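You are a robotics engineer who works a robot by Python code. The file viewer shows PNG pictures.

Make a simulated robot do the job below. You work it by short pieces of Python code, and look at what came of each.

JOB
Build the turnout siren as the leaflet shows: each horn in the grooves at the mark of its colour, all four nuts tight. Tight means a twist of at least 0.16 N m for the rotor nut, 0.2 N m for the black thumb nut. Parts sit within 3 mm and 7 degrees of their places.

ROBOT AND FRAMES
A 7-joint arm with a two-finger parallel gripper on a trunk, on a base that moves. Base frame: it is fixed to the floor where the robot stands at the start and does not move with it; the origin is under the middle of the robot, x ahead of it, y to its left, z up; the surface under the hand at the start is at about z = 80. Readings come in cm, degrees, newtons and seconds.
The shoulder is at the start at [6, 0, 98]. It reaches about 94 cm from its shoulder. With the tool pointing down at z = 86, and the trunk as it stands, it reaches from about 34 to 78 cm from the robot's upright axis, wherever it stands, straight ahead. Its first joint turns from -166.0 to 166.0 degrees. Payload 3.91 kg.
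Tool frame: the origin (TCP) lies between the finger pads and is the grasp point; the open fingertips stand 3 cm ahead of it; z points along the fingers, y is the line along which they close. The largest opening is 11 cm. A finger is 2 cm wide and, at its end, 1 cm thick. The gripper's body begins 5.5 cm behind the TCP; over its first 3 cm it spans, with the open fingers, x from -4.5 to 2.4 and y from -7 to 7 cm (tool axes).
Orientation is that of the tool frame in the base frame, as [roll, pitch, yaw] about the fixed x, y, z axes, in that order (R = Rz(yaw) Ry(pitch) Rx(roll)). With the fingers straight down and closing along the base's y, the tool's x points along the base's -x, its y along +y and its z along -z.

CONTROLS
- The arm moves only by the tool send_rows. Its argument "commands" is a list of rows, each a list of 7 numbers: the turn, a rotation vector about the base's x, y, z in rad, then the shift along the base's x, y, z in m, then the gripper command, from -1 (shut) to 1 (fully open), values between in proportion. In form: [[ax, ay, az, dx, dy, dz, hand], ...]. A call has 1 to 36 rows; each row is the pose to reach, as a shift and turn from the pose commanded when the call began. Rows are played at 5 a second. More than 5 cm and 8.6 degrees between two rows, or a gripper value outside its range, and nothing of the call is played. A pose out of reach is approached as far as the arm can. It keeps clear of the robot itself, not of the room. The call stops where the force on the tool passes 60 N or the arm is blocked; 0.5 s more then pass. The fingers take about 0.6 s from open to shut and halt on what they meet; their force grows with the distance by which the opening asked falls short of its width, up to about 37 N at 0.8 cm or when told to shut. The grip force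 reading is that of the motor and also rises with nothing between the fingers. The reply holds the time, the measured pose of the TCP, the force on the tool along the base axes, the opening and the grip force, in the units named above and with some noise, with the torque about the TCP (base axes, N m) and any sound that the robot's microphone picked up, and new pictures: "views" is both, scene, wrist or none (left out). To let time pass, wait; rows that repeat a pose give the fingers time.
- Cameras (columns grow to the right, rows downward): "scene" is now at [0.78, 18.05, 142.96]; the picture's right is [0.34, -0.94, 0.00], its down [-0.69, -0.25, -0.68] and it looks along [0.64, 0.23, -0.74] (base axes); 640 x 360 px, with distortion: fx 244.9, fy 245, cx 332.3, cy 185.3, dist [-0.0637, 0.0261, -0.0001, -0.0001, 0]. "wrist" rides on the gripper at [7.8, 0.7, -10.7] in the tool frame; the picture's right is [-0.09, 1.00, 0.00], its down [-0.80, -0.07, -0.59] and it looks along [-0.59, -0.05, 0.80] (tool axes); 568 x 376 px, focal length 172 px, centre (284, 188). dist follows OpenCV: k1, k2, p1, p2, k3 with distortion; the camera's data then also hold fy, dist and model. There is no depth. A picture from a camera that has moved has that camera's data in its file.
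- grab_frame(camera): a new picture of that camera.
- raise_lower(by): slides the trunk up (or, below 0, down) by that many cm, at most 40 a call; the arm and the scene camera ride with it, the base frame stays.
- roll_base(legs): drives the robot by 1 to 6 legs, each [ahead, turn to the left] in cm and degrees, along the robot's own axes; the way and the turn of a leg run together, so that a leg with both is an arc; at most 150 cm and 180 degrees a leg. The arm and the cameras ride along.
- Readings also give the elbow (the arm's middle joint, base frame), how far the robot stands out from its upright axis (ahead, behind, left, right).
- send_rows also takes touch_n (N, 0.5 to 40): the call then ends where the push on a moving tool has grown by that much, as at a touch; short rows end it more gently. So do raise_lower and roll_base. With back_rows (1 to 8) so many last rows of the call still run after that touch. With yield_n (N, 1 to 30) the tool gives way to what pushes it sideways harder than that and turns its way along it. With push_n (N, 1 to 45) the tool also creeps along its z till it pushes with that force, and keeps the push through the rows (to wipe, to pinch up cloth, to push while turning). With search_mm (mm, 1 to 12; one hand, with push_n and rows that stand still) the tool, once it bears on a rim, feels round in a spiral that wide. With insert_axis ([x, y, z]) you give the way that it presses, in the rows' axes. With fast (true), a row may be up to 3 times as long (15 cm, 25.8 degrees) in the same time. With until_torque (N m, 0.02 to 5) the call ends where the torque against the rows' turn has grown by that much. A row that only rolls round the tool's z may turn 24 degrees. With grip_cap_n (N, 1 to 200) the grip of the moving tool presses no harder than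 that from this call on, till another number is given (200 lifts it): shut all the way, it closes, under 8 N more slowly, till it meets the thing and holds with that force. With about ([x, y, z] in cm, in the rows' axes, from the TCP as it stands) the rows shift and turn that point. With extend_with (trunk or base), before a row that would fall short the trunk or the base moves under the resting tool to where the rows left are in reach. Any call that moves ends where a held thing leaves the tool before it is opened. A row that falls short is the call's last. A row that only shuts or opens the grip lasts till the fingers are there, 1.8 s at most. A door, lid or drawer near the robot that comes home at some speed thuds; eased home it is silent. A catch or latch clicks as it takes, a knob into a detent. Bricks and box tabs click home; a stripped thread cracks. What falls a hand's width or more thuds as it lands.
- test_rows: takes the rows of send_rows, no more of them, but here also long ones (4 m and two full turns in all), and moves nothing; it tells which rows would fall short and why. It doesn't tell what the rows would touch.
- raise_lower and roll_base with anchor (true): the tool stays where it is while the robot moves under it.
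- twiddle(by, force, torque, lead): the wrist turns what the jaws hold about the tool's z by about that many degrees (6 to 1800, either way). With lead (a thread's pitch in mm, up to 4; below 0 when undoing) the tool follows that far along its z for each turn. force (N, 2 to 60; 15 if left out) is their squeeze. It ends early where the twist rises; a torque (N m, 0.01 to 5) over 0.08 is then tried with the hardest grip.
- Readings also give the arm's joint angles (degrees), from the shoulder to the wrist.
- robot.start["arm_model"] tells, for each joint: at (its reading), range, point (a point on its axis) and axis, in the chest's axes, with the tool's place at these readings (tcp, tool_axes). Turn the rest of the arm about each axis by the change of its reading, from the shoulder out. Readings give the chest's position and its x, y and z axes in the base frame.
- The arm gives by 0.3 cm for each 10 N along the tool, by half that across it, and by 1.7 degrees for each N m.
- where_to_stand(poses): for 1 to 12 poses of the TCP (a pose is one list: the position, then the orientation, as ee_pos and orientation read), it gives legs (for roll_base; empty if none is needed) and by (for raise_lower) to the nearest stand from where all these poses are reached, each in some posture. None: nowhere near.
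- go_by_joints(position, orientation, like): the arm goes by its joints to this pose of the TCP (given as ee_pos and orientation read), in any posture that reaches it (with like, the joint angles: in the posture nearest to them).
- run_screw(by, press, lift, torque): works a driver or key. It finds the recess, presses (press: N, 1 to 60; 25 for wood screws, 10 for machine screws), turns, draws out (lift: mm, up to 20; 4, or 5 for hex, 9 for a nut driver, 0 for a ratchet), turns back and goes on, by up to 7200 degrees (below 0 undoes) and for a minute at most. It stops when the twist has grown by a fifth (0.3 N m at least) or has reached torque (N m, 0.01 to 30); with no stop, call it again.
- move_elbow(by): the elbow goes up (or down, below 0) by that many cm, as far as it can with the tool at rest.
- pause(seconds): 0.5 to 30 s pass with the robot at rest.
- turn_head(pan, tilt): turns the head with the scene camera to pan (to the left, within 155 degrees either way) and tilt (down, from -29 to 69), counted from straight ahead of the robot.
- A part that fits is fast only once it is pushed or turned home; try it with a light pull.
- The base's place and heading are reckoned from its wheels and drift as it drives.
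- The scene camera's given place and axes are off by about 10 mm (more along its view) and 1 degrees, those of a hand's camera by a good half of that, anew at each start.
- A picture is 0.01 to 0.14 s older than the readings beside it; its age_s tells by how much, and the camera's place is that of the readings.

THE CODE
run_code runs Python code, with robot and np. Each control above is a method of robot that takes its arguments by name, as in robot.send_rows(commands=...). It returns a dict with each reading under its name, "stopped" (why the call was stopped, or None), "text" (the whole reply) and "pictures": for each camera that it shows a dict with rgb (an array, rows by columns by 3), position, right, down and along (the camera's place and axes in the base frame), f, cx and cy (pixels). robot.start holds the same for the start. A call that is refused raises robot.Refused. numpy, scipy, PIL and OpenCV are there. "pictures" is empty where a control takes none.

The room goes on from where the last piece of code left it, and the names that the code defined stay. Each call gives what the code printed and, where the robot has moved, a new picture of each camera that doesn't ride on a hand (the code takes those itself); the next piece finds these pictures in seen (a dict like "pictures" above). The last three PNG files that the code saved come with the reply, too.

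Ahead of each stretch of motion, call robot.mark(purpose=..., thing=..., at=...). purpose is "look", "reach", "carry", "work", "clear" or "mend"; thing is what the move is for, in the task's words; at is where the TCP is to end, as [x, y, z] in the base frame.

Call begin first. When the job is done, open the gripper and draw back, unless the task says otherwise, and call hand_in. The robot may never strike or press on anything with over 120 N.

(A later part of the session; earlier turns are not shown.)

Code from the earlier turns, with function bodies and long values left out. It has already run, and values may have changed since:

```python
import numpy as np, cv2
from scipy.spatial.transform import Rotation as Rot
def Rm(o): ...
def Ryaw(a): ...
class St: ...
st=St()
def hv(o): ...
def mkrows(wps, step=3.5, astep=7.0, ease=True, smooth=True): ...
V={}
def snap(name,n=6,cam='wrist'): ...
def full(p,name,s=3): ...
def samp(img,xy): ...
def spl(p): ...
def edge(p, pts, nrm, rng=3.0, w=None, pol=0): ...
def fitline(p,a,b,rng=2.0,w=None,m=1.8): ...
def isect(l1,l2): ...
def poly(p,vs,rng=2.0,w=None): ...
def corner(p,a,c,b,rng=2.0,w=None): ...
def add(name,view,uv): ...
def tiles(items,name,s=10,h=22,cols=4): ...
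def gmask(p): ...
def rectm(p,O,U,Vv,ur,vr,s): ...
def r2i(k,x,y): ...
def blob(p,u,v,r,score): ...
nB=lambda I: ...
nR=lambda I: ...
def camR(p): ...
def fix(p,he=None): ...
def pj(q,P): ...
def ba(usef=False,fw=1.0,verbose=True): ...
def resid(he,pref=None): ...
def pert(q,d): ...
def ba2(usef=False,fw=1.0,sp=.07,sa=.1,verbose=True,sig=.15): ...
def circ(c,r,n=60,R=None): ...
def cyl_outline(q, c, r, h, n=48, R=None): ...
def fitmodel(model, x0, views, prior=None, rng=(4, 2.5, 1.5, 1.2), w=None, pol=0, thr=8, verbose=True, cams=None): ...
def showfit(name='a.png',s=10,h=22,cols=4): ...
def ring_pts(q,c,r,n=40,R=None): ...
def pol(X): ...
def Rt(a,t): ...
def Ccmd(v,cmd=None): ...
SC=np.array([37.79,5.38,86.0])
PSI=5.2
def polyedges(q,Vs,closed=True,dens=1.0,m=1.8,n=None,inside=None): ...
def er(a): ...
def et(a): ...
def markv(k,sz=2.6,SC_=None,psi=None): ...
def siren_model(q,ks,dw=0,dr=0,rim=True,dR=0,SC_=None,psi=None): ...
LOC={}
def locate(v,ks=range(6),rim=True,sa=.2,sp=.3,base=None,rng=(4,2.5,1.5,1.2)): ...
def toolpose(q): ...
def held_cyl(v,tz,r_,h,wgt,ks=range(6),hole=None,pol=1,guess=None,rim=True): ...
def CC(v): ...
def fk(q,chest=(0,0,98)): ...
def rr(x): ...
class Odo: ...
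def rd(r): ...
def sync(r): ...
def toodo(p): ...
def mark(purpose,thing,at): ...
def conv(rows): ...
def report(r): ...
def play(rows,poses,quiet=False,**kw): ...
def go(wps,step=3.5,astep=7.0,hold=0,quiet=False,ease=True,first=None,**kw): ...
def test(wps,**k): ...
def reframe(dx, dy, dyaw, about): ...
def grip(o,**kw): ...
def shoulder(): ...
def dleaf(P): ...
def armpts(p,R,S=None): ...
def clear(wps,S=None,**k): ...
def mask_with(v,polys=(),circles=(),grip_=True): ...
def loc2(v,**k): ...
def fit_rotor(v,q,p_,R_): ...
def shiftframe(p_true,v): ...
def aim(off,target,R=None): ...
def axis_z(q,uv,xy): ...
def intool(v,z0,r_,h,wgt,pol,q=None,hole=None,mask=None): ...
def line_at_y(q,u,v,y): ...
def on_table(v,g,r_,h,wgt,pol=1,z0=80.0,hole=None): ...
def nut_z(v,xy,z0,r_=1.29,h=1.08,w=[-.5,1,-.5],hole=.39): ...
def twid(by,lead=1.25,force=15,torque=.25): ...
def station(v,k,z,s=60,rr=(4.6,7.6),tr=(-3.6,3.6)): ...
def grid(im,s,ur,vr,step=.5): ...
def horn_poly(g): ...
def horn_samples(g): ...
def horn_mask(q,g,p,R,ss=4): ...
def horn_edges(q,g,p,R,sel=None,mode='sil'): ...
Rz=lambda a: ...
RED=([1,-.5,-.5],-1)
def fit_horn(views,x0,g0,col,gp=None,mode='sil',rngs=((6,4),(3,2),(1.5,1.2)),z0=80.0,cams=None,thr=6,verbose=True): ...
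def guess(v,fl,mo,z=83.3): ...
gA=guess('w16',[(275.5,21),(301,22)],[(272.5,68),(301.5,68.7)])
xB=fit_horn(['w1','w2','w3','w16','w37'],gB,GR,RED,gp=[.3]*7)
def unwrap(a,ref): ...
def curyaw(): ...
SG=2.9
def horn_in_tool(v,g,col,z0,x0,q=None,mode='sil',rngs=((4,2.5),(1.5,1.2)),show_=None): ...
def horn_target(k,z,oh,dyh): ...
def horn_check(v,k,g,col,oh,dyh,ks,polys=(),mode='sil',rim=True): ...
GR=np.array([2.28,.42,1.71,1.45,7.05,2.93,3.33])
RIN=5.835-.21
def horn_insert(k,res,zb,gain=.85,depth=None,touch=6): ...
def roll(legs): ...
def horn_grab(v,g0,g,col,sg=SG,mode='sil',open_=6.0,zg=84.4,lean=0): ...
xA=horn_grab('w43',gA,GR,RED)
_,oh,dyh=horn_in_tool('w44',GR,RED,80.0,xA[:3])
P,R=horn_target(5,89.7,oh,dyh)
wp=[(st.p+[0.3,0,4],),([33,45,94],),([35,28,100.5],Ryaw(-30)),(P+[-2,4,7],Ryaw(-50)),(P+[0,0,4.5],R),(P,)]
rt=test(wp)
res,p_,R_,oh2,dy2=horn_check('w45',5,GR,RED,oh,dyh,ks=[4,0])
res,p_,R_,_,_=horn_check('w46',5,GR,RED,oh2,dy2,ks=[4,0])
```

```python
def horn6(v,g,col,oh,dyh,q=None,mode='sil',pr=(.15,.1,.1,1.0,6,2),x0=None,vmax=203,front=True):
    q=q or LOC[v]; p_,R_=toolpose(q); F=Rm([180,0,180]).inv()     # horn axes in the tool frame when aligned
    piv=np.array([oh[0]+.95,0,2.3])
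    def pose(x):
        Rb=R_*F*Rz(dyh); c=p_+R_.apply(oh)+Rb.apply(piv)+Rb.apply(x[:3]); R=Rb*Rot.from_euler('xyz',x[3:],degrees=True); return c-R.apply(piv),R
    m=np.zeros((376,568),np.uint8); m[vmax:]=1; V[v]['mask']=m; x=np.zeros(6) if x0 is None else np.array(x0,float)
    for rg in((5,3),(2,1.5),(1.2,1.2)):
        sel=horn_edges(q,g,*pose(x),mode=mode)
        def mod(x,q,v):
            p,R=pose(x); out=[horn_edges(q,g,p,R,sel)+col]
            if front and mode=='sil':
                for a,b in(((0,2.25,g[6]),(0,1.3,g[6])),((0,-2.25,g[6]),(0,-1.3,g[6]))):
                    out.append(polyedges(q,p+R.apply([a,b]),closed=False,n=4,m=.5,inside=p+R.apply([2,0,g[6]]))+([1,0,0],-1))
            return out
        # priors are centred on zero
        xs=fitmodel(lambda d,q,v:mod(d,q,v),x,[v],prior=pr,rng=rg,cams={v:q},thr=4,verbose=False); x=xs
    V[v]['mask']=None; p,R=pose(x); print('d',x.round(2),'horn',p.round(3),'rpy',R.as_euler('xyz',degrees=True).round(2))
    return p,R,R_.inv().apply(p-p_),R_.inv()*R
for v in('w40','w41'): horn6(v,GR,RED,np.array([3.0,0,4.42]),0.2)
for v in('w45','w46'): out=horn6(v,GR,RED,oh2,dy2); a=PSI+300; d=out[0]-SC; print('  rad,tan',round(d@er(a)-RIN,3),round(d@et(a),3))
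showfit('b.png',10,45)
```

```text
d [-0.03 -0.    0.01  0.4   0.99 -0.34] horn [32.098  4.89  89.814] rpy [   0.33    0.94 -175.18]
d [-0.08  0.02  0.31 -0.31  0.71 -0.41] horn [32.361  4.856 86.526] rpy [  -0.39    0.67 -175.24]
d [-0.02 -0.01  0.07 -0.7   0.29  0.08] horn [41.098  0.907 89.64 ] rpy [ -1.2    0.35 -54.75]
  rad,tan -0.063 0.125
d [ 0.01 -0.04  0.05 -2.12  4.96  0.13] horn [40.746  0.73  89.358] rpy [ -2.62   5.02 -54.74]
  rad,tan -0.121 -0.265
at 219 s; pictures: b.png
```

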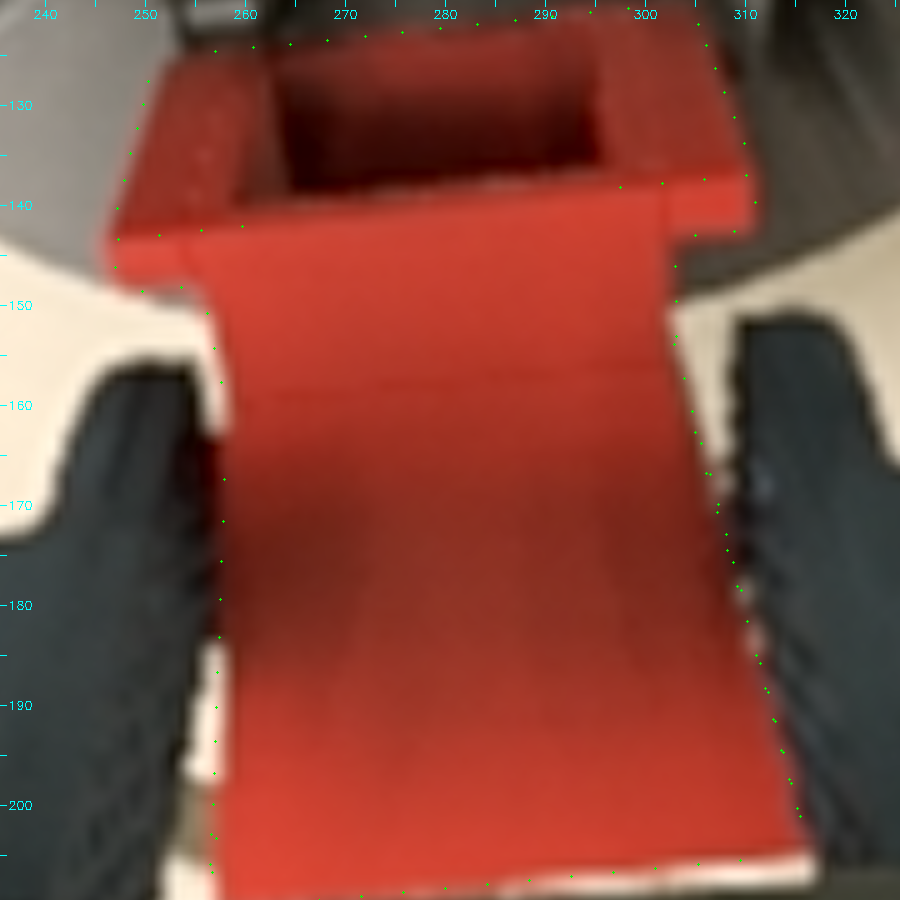

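```python
_,_,o6,R6=out
shiftframe(p_,'w46')
mark('mend','red horn',st.p-[0,0,3.2])
def horn_pose_for(k,z,o6,R6,roll=0):
    a=PSI+60*k; R=Rz(a)*Rot.from_euler('x',roll,degrees=True)*R6.inv(); return np.r_[(SC+RIN*er(a))[:2],z]-R.apply(o6),R
P,R=horn_pose_for(5,89.45,o6,R6,roll=-.3)
print(P-st.p,np.degrees((R*st.R.inv()).as_rotvec()))
r=go([(P+[0,0,.25],R),(P,R)],step=.25,astep=2,ease=False)
def horn_check6(v,k,g,col,oh,dyh,ks,x0=None,mode='sil',polys=(),**kw):
    q0=Ccmd(v); p0,R0=V[v]['cmd']
    m,_=horn_mask(q0,g,p0+R0.apply(oh),R0*Rm([180,0,180]).inv()*Rz(dyh),ss=1)
    mask_with(v,polys=polys); V[v]['mask']|=cv2.dilate(m,np.ones((9,9),np.uint8))
    q,p_,R_=loc2(v,ks=ks); fl=fitmodel.last[v]
    p,R,o6,R6=horn6(v,g,col,oh,dyh,x0=x0,mode=mode,**kw); a=PSI+60*k; d=p-SC; rpy=R.as_euler('xyz',degrees=True)
    res=np.array([d@er(a)-RIN,d@et(a),(rpy[2]-a+180)%360-180]); print('radial, tangential, yaw error',res.round(3),'bottom z',p[2].round(2))
    posts=np.vstack([pj(q,[np.r_[SC[:2],88.8]+rr_*er(a)+s*tt*et(a) for rr_,tt in[(5.27,2.7),(6.4,2.7),(5.27,1.78),(5.58,2.38)]]) for s in(1,-1)])
    tiles([(V[v],(283,138),np.vstack([fitmodel.last[v],posts,fl]))],'b.png',8,70)
    return res,p,p_,R_,o6,R6
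snap('w47'); res,ph,p_,R_,o6,R6=horn_check6('w47',5,GR,RED,oh2,dy2,[4,0],x0=[0,0,0,-1,4,0])
```

```text
[-0.0742955   0.25255689  0.3637399 ] [-3.00557749 -4.34503159 -0.13241303]
t 219.7 stop: None | pos [42.77, -0.6, 93.94] ori [178.3, 4.6, 125.0] F [-0.4, 0.2, -0.9] T [0.01, 0.0, -0.02] open 4.43 ff 21.0 q [42.1, 50.4, -9.7, 88.0, 13.7, 38.0, -1.0]
    ["joints allow a turn about the tool's z of: [200.0, -220.0]"]
    cmd [42.67 -1.59 93.81] err [0.01 0.1  0.13] [ 0.2   0.33 -0.08] chest [-4.67, 41.7, 116.15]
fit [-0.001  0.543 -0.33   0.131  0.155  0.107  0.035 -0.05  -0.01 ] 
  sd [0.143 0.183 0.056 0.069 0.05  0.017 0.007 0.05  0.01 ] n 100 med 0.06
w47 tool - cmd [-0.01  0.13  0.07] [-0.    0.54 -0.33]
d [ 0.03 -0.04  0.01 -2.23  4.79  0.1 ] horn [41.015  0.898 89.48 ] rpy [ -0.86   0.14 -55.17]
radial, tangential, yaw error [-0.104  0.052 -0.367] bottom z 89.48
at 220 s; pictures: scene, b.png
```

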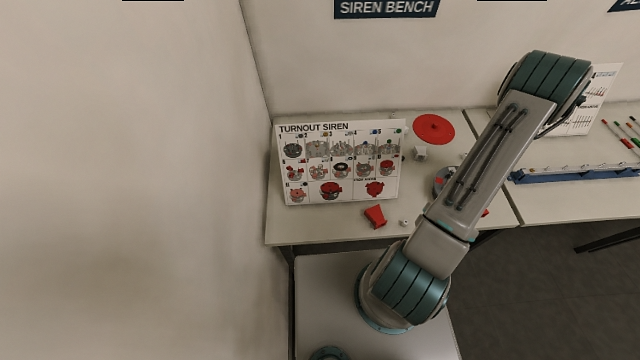

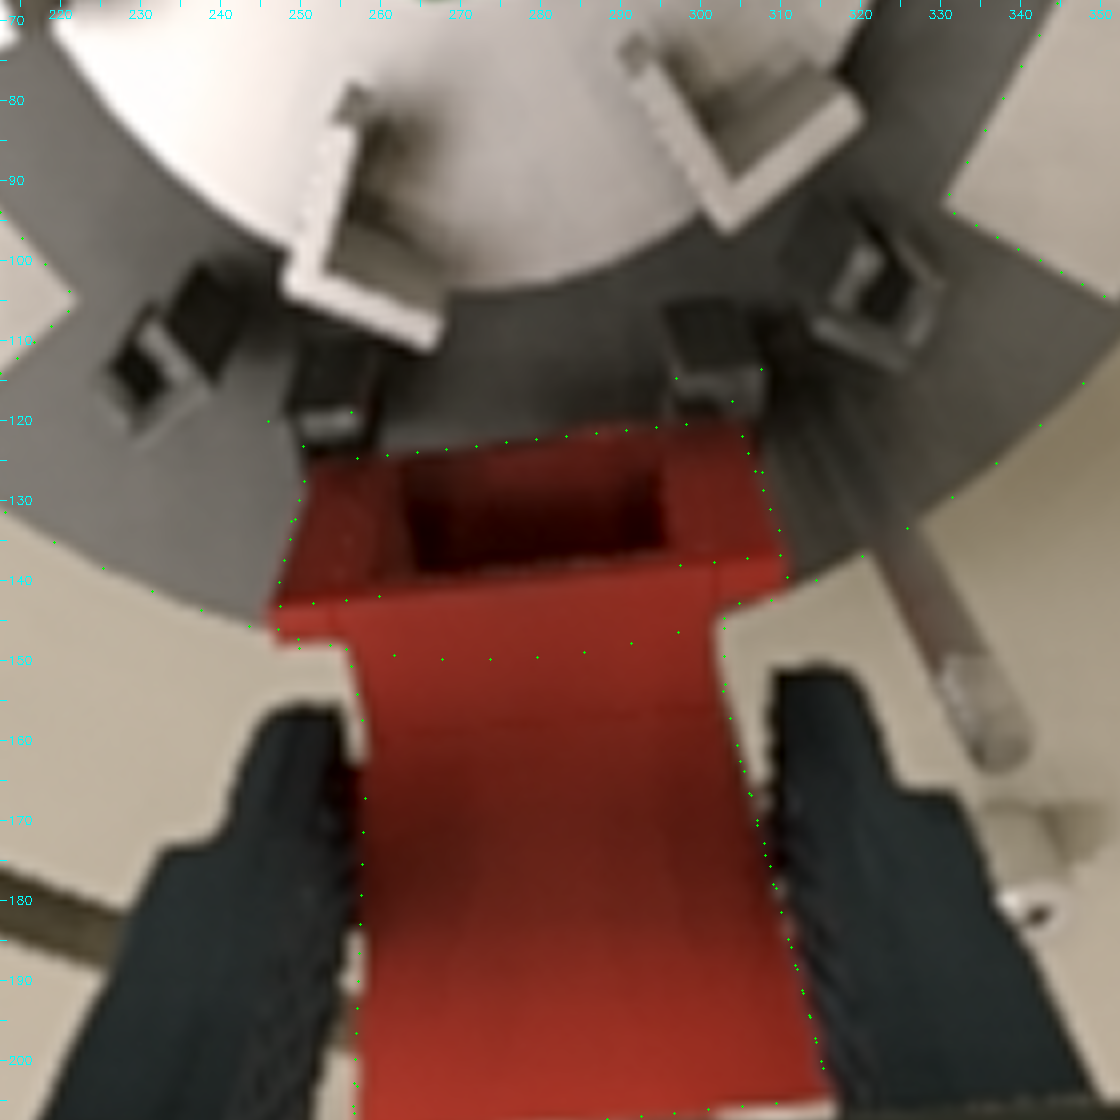

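```python
a=PSI+300; p1=st.p+0.05*er(a)-0.02*et(a)-[0,0,.2]
mark('carry','red horn',st.p-[0,0,3.4])
r=go([(p1,Rz(.2)*st.R),(p1-[0,0,3.5],)],step=0.2,ease=False,touch_n=3.5)
snap('w48'); res,ph,p_,R_,o6,R6=horn_check6('w48',5,GR,RED,oh2,dy2,[4,0],x0=[0,0,0,-1,4,0])
```

```text
t 223.2 stop: stopped in row 15: the force on the tool changed by as much as was asked; the commanded pose now lies on the row's line, as far along as the tool got | pos [42.78, -0.6, 91.38] ori [178.3, 4.5, 125.4] F [0.5, 1.2, 0.1] T [0.04, 0.0, -0.03] open 4.43 ff 21.2 q [42.6, 53.0, -9.0, 87.5, 14.0, 35.8, -1.8]
    ["joints allow a turn about the tool's z of: [210.0, -220.0]", "stopped in row 15: the force on the tool changed by as much as was asked; the commanded pose now lies on the row's line, as far along as the tool got"]
    cmd [42.68 -1.64 91.38] err [0.01 0.15 0.  ] [0.28 0.38 0.12] chest [-4.66, 41.71, 116.15]
fit [ 0.073  0.446 -0.116  0.035  0.104  0.013  0.033 -0.05  -0.009] 
  sd [0.14  0.149 0.05  0.05  0.043 0.014 0.007 0.05  0.009] n 97 med 0.06
w48 tool - cmd [-0.06  0.11 -0.03] [ 0.07  0.45 -0.12]
d [-0.01 -0.05  0.19 -2.12  4.26  0.28] horn [40.931  0.828 87.094] rpy [ -0.63  -0.39 -54.58]
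radial, tangential, yaw error [-0.095 -0.057  0.219] bottom z 87.09
at 223 s; pictures: scene, b.png
```

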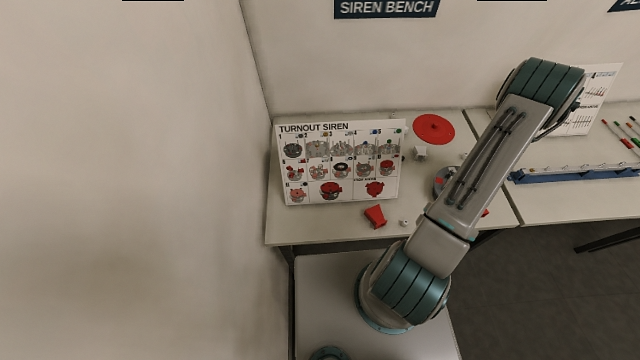

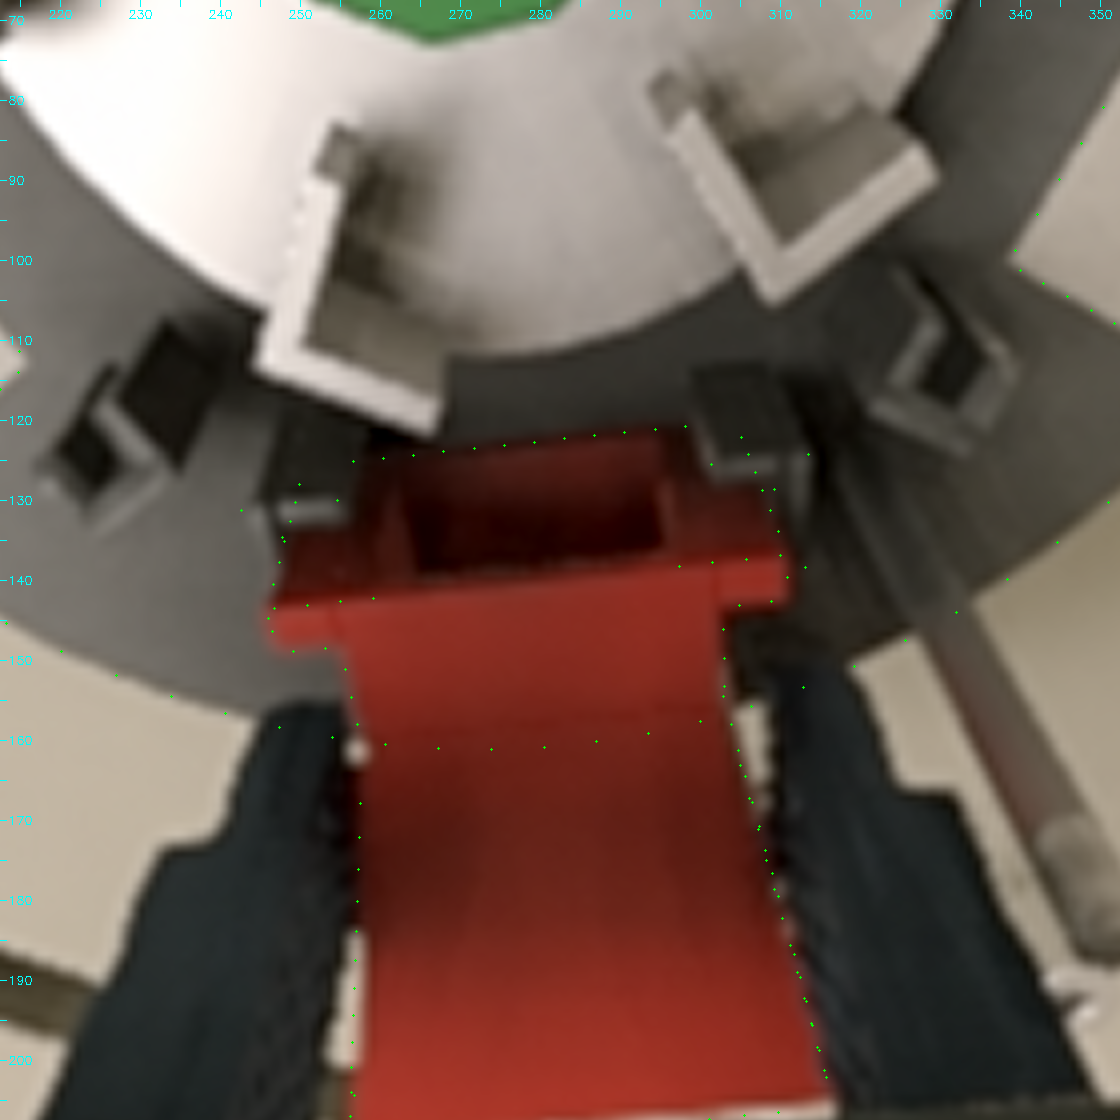

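```python
p1=st.p+0.06*er(a)+0.04*et(a)-[0,0,.05]
r=go([(p1,),(p1-[0,0,1.3],)],step=0.2,ease=False,touch_n=7)
snap('w49'); res,ph,p_,R_,o6,R6=horn_check6('w49',5,GR,RED,oh2,dy2,[4,0],x0=[0,0,0,-1,4,0])
```

```text
t 225.2 stop: stopped in row 7: the force on the tool changed by as much as was asked; the commanded pose now lies on the row's line, as far along as the tool got | pos [42.64, -0.68, 90.69] ori [178.4, 4.4, 125.2] F [0.0, 1.5, 1.1] T [0.01, 0.01, -0.06] open 4.43 ff 21.2 q [42.6, 53.9, -9.0, 87.1, 14.1, 35.5, -1.6]
    ["joints allow a turn about the tool's z of: [210.0, -220.0]", "stopped in row 7: the force on the tool changed by as much as was asked; the commanded pose now lies on the row's line, as far along as the tool got"]
    cmd [42.75 -1.67 90.69] err [-0.2  0.1 -0. ] [ 0.3   0.52 -0.09] chest [-4.67, 41.71, 116.15]
fit [ 0.143  0.642 -0.292  0.051  0.108  0.049  0.034 -0.05  -0.006] 
  sd [0.144 0.142 0.05  0.047 0.042 0.013 0.006 0.05  0.008] n 97 med 0.07
w49 tool - cmd [-0.1   0.11 -0.02] [ 0.14  0.64 -0.29]
d [ 0.   -0.05  0.21 -2.28  4.63  0.32] horn [40.932  0.815 86.472] rpy [ -0.92   0.15 -54.72]
radial, tangential, yaw error [-0.083 -0.064  0.084] bottom z 86.47
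at 225 s; pictures: scene, b.png
```

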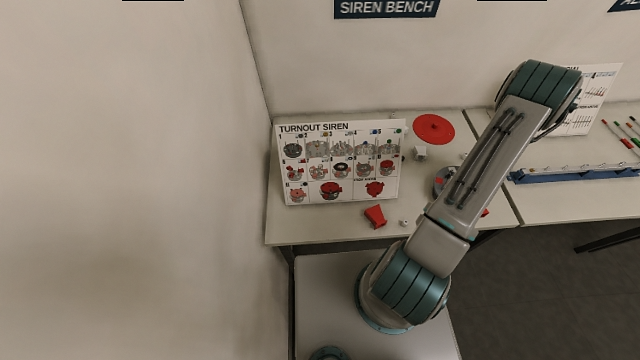

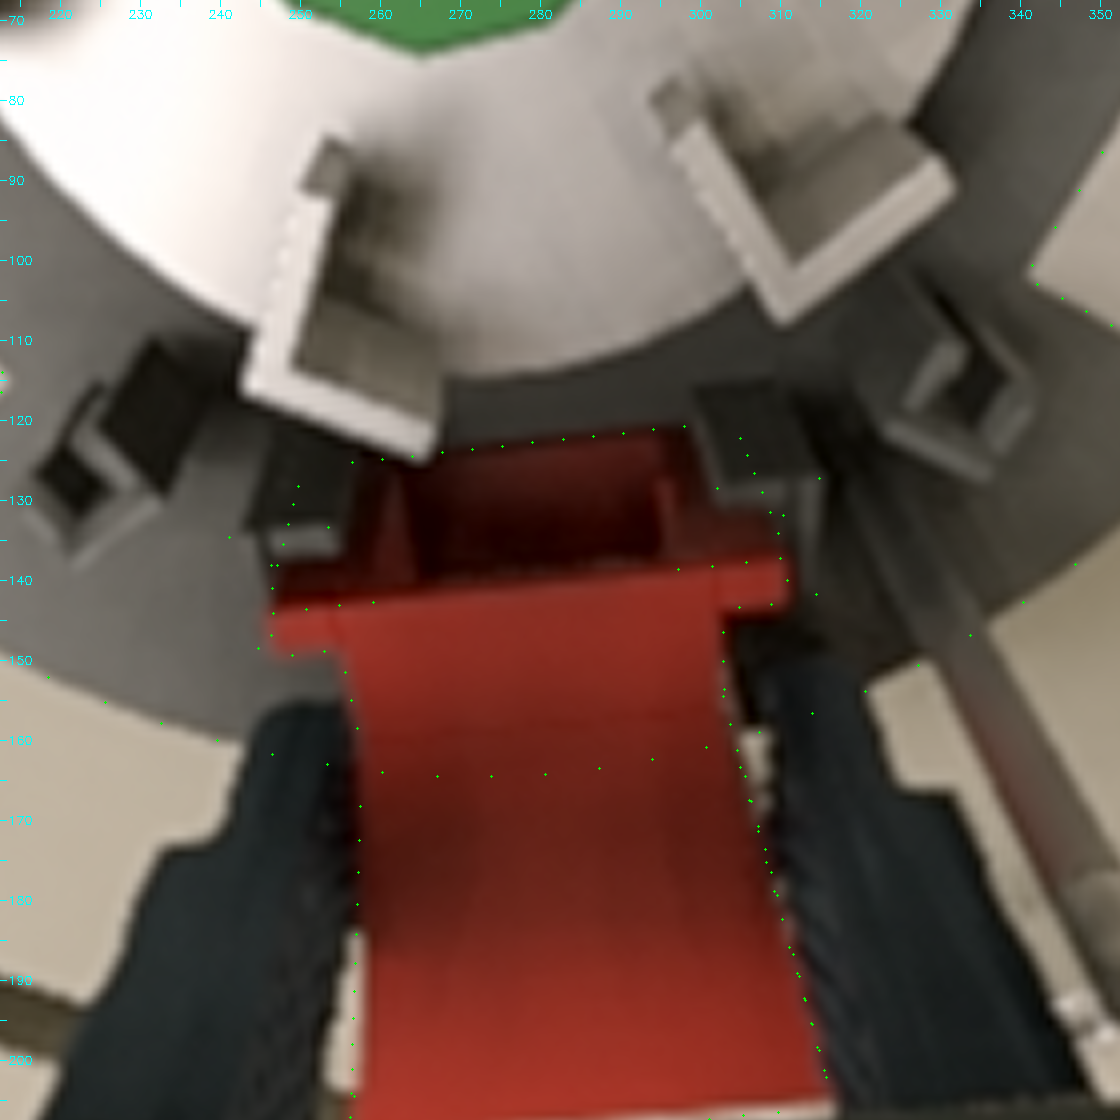

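```python
shiftframe(p_,'w49')
mark('clear','red horn',st.p+[0,0,8])
r=grip(5.5)
r=go([(st.p+[0,0,4.2],),(st.p+[-0.5,1,8.7],Ryaw(-50),6)],step=2.7)
snap('w50'); full(V['w50'],'a.png')
GB=np.r_[xB[:2],0]+SG*er(xB[2])+[0,0,84.4]
wp=[([35,20,99.5],Ryaw(-15)),(GB+[2.2,-4,8],Ryaw(xB[2]-8),6.5),(GB+[0,0,4.2]+[0.6,0,0],Ryaw(xB[2]),6.5)]
clear(wp+[(GB,)]); rt=test(wp+[(GB,)])
if 'every row' in rt['text']:
    mark('reach','red horn',GB); r=go(wp); snap('w51'); full(V['w51'],'b.png')
```

```text
t 225.9 stop: None | pos [42.6, -0.73, 90.64] ori [178.3, 5.1, 125.2] F [-0.4, 0.1, 0.6] T [0.0, 0.01, 0.03] open 5.49 ff 0.0 q [42.7, 53.7, -8.9, 87.8, 14.2, 34.4, -1.9]
    ['mean force: [0.05, 0.21, 0.06]', "joints allow a turn about the tool's z of: [210.0, -220.0]"]
    cmd [42.65 -1.55 90.68] err [-0.24  0.05 -0.04] [-0.21  0.04 -0.08] chest [-4.67, 41.69, 116.15]
t 227.4 stop: None | pos [42.34, 0.21, 99.33] ori [-179.7, 0.0, 130.7] F [0.1, 0.2, 0.2] T [0.05, 0.02, -0.01] open 5.98 ff 0.1 q [40.9, 46.2, -10.7, 85.6, 9.8, 49.2, -3.0]
    ["joints allow a turn about the tool's z of: [210.0, -210.0]"]
    cmd [42.15 -0.55 99.38] err [ 0.   -0.01 -0.05] [-0.19  0.23  0.3 ] chest [-4.64, 41.7, 116.15]
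15 rows; reach 29.4 56.9 {'leaflet': (6.6, 'hand', [29.0, 37.0, 84.0]), 'leftwall': (30.0, 'upper', [42.0, 1.0, 99.0]), 'backwall': (36.6, 'hand', [42.0, 1.0, 99.0])}
15 every row is in reach
t 230.5 stop: None | pos [29.21, 38.25, 88.61] ori [-179.7, -0.3, -159.2] F [0.4, 0.6, 0.0] T [-0.01, 0.02, -0.03] open 6.48 ff 0.0 q [8.9, 37.3, -1.1, 145.4, -6.6, -2.6, -21.6]
    ["joints allow a turn about the tool's z of: [290.0, -230.0]"]
    cmd [29.54 37.5  88.6 ] err [-0.25  0.07  0.01] [-0.39  0.18 -0.05] chest [-4.67, 41.72, 116.16]
at 231 s; pictures: scene, a.png, b.png
```

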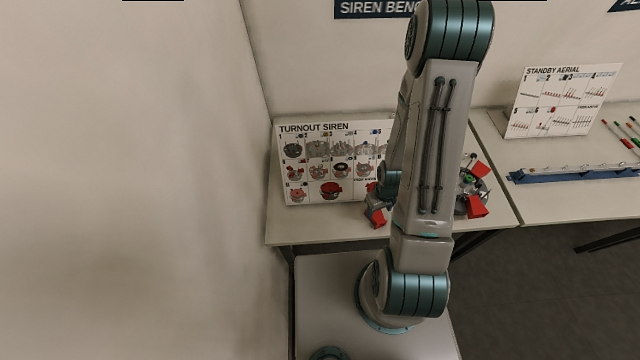

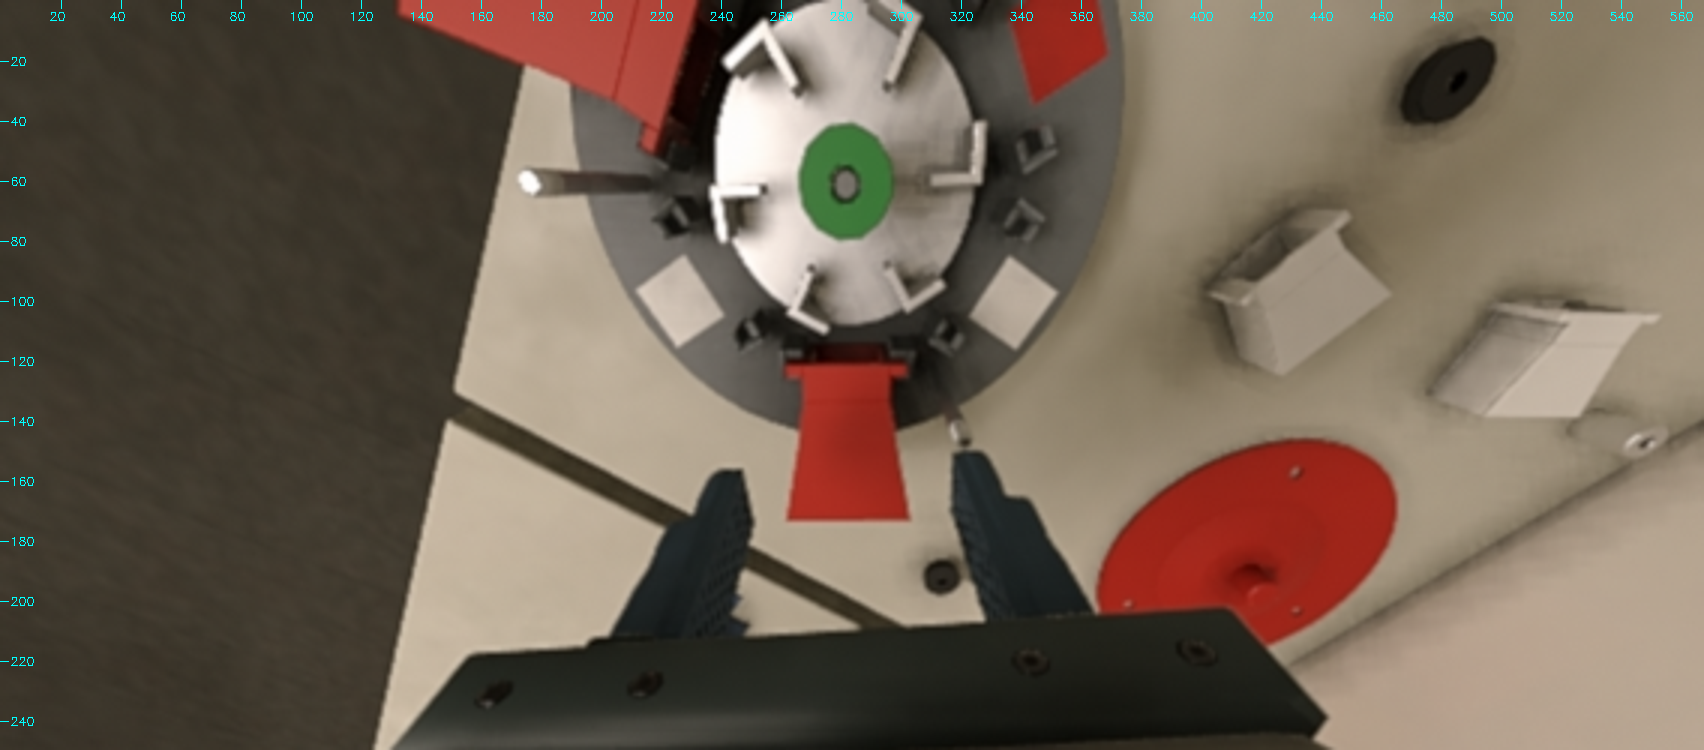

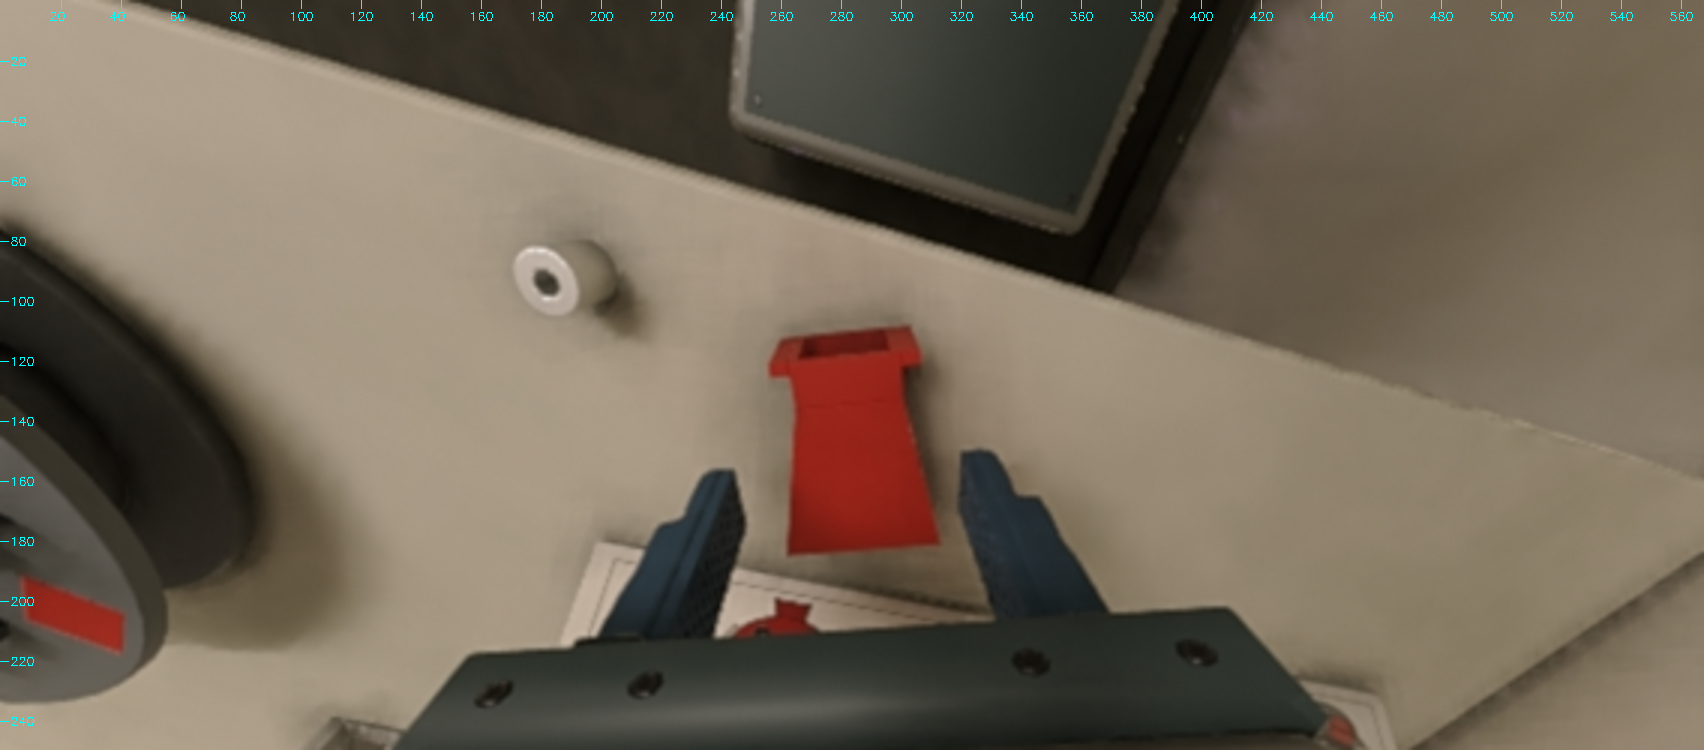

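```python
def horn_grab(v,g0,g,col,sg=SG,mode='sil',open_=6.0,zg=84.4):
    x=fit_horn([v],g0,g,col,mode=mode,cams={v:Ccmd(v)}); showfit('a.png',9,48)
    G=np.r_[x[:2],0]+sg*er(x[2])+[0,0,zg]
    r=go([(G+[0,0,2.4],Ryaw(x[2]),open_),(G,)],step=1.0,touch_n=6)
    assert not r['stopped']
    r=grip(0,grip_cap_n=33); return x
def go_soft(wps,tail=(0.55,0.3,0.13,0.04,0),step=3.6,astep=7.5,**kw):
    # the last centimetre straight down, slowly
    P=np.array(wps[-1][0],float); w2=list(wps[:-1])+[(P+[0,0,1.1],)+tuple(wps[-1][1:])]
    rows,poses=mkrows(w2,step,astep); R,o=poses[-1][1:]
    for h in tail:
        p=P+[0,0,h]; rows.append(rows[-1][:3]+list((p-st.p)/100)+[hv(o)]); poses.append((p,R,o))
    return play(rows,poses,**kw)
xB2=horn_grab('w51',xB[:3],GR,RED)
snap('w52'); _,oh,dyh=horn_in_tool('w52',GR,RED,80.0,xB2[:3])
P,R=horn_target(1,89.6,oh,dyh)
wp=[(st.p+[0.6,0,4],),([34,29,96],Ryaw(35)),([40,17,100.5],Ryaw(58)),(P+[0,0,5],R),(P,)]
clear(wp); rt=test(wp)
if 'every row' in rt['text'] and 4.2<st.last['opening']<4.7:
    mark('carry','red horn',P-[0,0,3.5]); r=go_soft(wp); snap('w53'); res,ph,p_,R_,o6,R6=horn_check6('w53',1,GR,RED,oh,dyh,[0,2]); print(horn_check('w53',1,GR,RED,oh,dyh,[0,2])[0])
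```

```text
fit [26.475 36.493 21.203  2.28   0.42   1.711  1.45   7.05   2.93   3.33 ] 
  sd [0.008 0.01  0.119 0.001 0.001 0.001 0.001 0.001 0.001 0.001] n 90 med 0.1
t 232.7 stop: None | pos [29.0, 38.17, 84.37] ori [-179.7, -0.2, -158.5] F [0.2, -0.4, -0.2] T [0.02, 0.03, 0.0] open 6.0 ff 0.1 q [8.2, 45.7, -2.0, 143.3, -6.8, -9.1, -21.9]
    ["joints allow a turn about the tool's z of: [290.0, -230.0]"]
    cmd [29.18 37.54 84.4 ] err [-0.1  -0.05 -0.03] [-0.35  0.08 -0.1 ] chest [-4.67, 41.71, 116.15]
t 233.4 stop: None | pos [29.01, 38.18, 84.35] ori [-179.7, -0.2, -158.5] F [-0.8, 0.1, 0.7] T [0.03, -0.01, 0.0] open 4.53 ff 31.8 q [8.1, 45.8, -2.0, 143.3, -6.8, -9.1, -21.9]
    ['mean force: [0.11, 0.16, 0.28]', "joints allow a turn about the tool's z of: [290.0, -230.0]"]
    cmd [29.18 37.54 84.4 ] err [-0.09 -0.04 -0.05] [-0.35  0.08 -0.1 ] chest [-4.67, 41.72, 116.15]
horn [26.213 36.462 20.76 ] in tool [3.156 0.067 4.4  ] yaw -0.44
13 rows; reach 29.8 49.1 {'leaflet': (7.0, 'hand', [29.0, 38.0, 86.0]), 'leftwall': (30.0, 'upper', [29.0, 38.0, 86.0]), 'backwall': (36.7, 'hand', [42.0, 13.0, 99.0])}
13 every row is in reach
t 237.1 stop: None | pos [41.48, 14.15, 94.1] ori [-179.9, -0.2, -114.0] F [-0.1, 0.0, -1.4] T [0.01, 0.04, -0.01] open 4.53 ff 32.2 q [51.8, 42.3, 18.9, 108.4, -24.0, 32.9, -80.7]
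    ["joints allow a turn about the tool's z of: [320.0, -120.0]"]
    cmd [41.51 13.33 94.  ] err [-0.12  0.05  0.1 ] [-0.22 -0.01 -0.04] chest [-4.66, 41.69, 116.15]
fit [-0.34   0.085 -0.223 -0.022 -0.088 -0.015  0.045 -0.05  -0.006] 
  sd [0.214 0.151 0.047 0.059 0.075 0.017 0.008 0.05  0.009] n 101 med 0.05
w53 tool - cmd [-0.01 -0.17 -0.06] [-0.34  0.08 -0.22]
d [-0.08 -0.    0.22 -0.09  0.26 -0.09] horn [40.082 10.217 89.798] rpy [-0.16  0.6  64.89]
radial, tangential, yaw error [-0.272 -0.052 -0.311] bottom z 89.8
fit [-0.363  0.091 -0.224 -0.02  -0.08  -0.014  0.045 -0.05  -0.006] 
  sd [0.208 0.152 0.047 0.059 0.073 0.017 0.008 0.05  0.009] n 103 med 0.06
w53 tool - cmd [-0.01 -0.16 -0.06] [-0.36  0.09 -0.22]
horn [40.113 10.261 65.031] in tool [3.194 0.055 4.4  ] yaw -0.39
radial, tangential, yaw error [-0.22  -0.062 -0.169] bottom z 89.56
[-0.22001889 -0.06190325 -0.16902268]
at 237 s; pictures: scene, a.png, b.png
```

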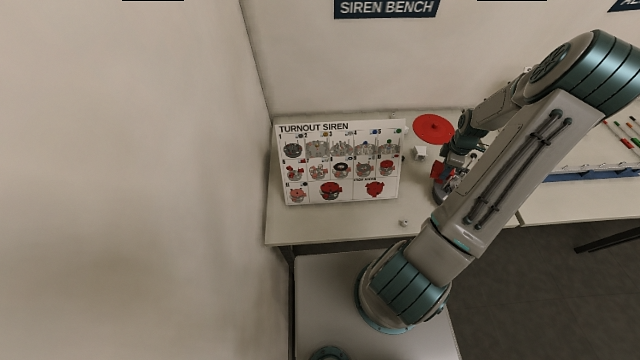

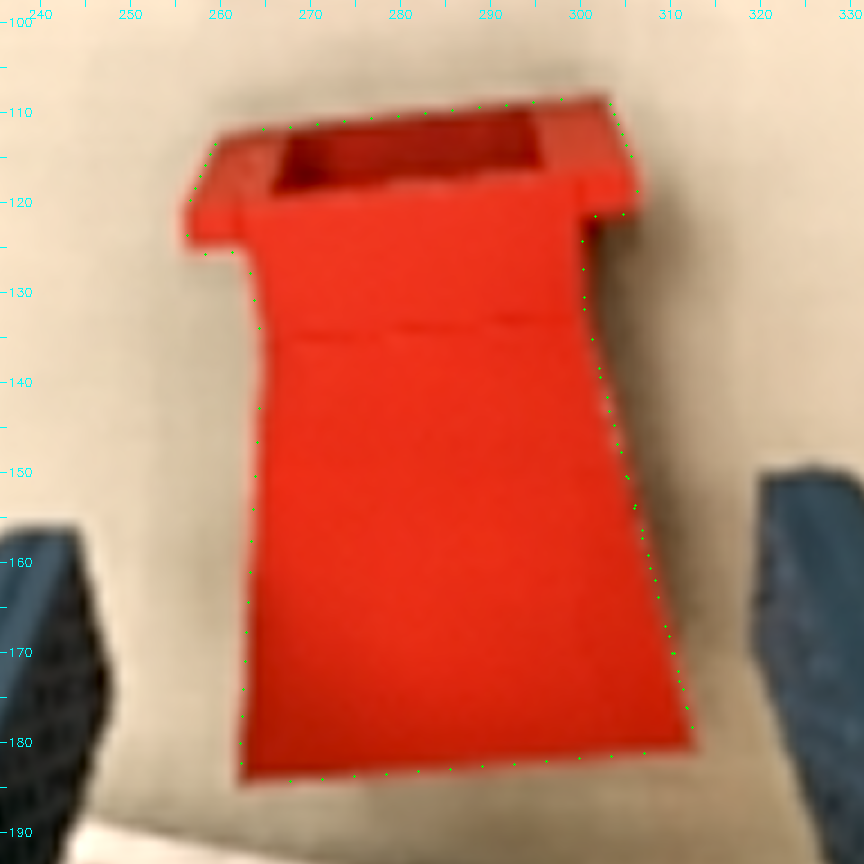

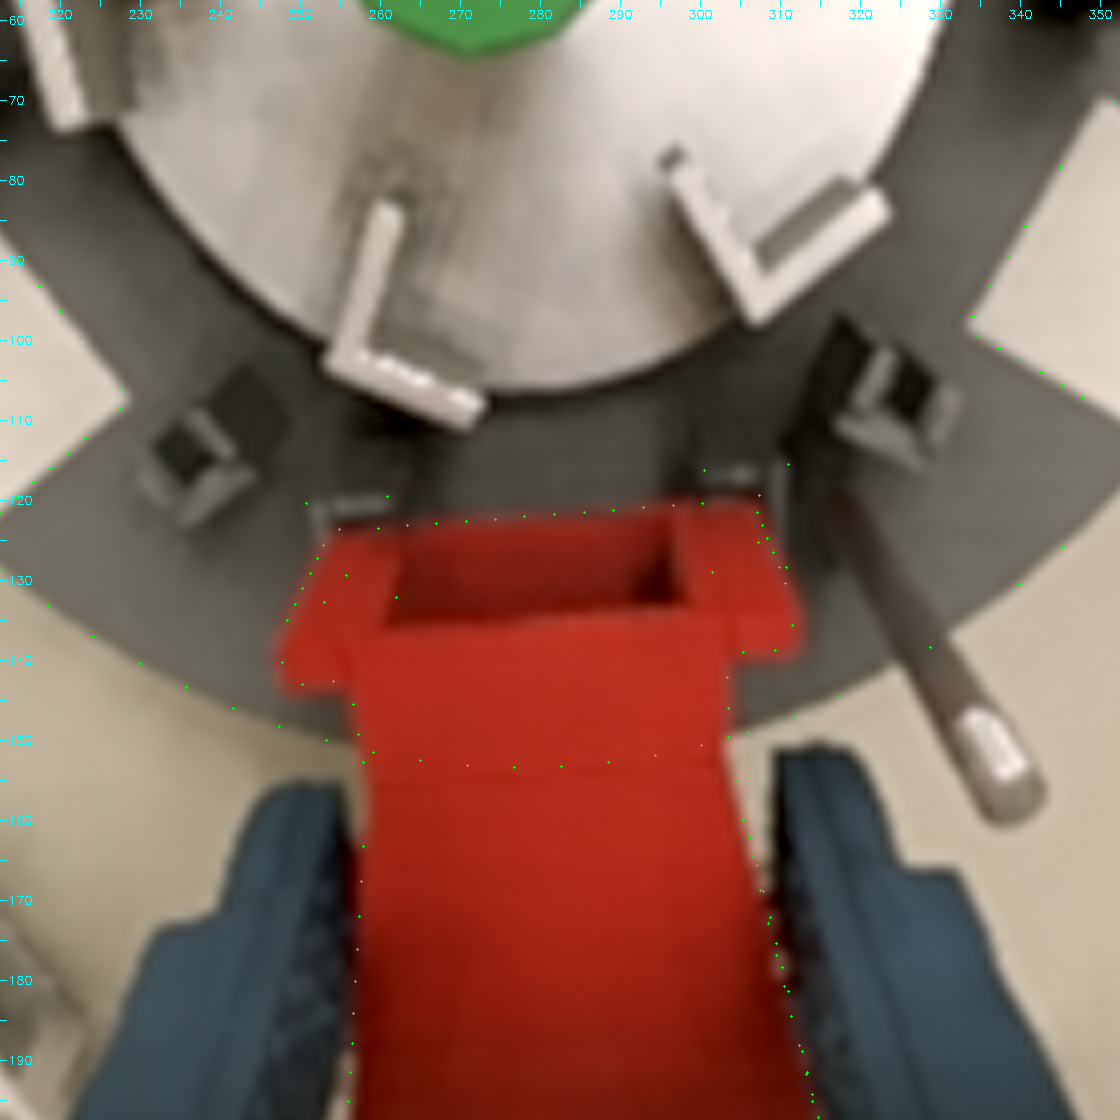

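```python
def horn_trim_insert(k,name,g,col,oh,dyh,ks,res,zb,mode='sil',polys=(),tol=(.085,.085,1.0)):
    a=PSI+60*k
    for it in range(3):
        if it>0 and (np.abs(res)<tol).all(): break
        if it==0 and (np.abs(res)<np.array(tol)*.7).all(): break
        corr=-.75*(res[0]*er(a)+res[1]*et(a))+np.radians(-res[2])*oh[0]*et(a)
        go([(st.p+corr-[0,0,min(.2,max(zb-89.3,0))],Rz(-res[2])*st.R)],step=.2,ease=False)
        snap(name+'t%d'%it); res,p_,R_,_,_=horn_check(name+'t%d'%it,k,g,col,oh,dyh,ks,mode=mode,polys=polys); zb=(p_+R_.apply(oh))[2]
    else: return None
    p1=st.p-.35*(res[0]*er(a)+res[1]*et(a))-[0,0,.2]
    r=go([(p1,),(np.r_[p1[:2],st.p[2]-(zb-85.8)],)],step=0.22,ease=False,touch_n=5)
    snap(name+'i'); return horn_check(name+'i',k,g,col,oh,dyh,ks,mode=mode,polys=polys)
out=horn_trim_insert(1,'w54',GR,RED,oh,dyh,[0,2],np.array([-.23,-.058,-.2]),89.56)
```

```text
t 237.8 stop: None | pos [41.62, 14.3, 93.73] ori [-179.8, -0.3, -113.6] F [0.2, 0.7, -0.8] T [0.03, -0.01, -0.02] open 4.53 ff 32.1 q [51.6, 42.5, 18.8, 108.6, -24.3, 32.6, -80.7]
    ["joints allow a turn about the tool's z of: [320.0, -120.0]"]
    cmd [41.53 13.51 93.8 ] err [-0.    0.02 -0.07] [-0.36 -0.06  0.16] chest [-4.67, 41.71, 116.15]
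fit [-0.374  0.089  0.035  0.038 -0.075  0.009  0.045 -0.05  -0.008] 
  sd [0.194 0.15  0.044 0.058 0.067 0.016 0.007 0.05  0.009] n 102 med 0.07
w54t0 tool - cmd [ 0.02 -0.14 -0.04] [-0.37  0.09  0.04]
horn [40.188 10.449 65.479] in tool [3.193 0.056 4.4  ] yaw -0.4
radial, tangential, yaw error [-0.018 -0.051  0.279] bottom z 89.38
t 241.8 stop: stopped in row 17: the force on the tool changed by as much as was asked; the commanded pose now lies on the row's line, as far along as the tool got | pos [41.61, 14.27, 90.65] ori [-179.8, -0.3, -113.6] F [-1.6, 0.7, 0.9] T [0.03, -0.01, 0.0] open 4.53 ff 32.2 q [50.0, 46.2, 16.8, 108.1, -25.8, 29.2, -79.4]
    ["joints allow a turn about the tool's z of: [330.0, -120.0]", "stopped in row 17: the force on the tool changed by as much as was asked; the commanded pose now lies on the row's line, as far along as the tool got"]
    cmd [41.52 13.53 90.65] err [ 0.   -0.02 -0.  ] [-0.36 -0.06  0.16] chest [-4.68, 41.71, 116.15]
fit [-0.32   0.022  0.049  0.05  -0.11  -0.066  0.041 -0.05  -0.003] 
  sd [0.158 0.116 0.038 0.039 0.046 0.012 0.006 0.05  0.008] n 98 med 0.06
w54i tool - cmd [ 0.04 -0.17 -0.1 ] [-0.32  0.02  0.05]
horn [40.182 10.477 65.283] in tool [3.171 0.091 4.4  ] yaw -0.61
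radial, tangential, yaw error [ 0.005 -0.033  0.083] bottom z 86.16
at 242 s; pictures: scene, b.png
```

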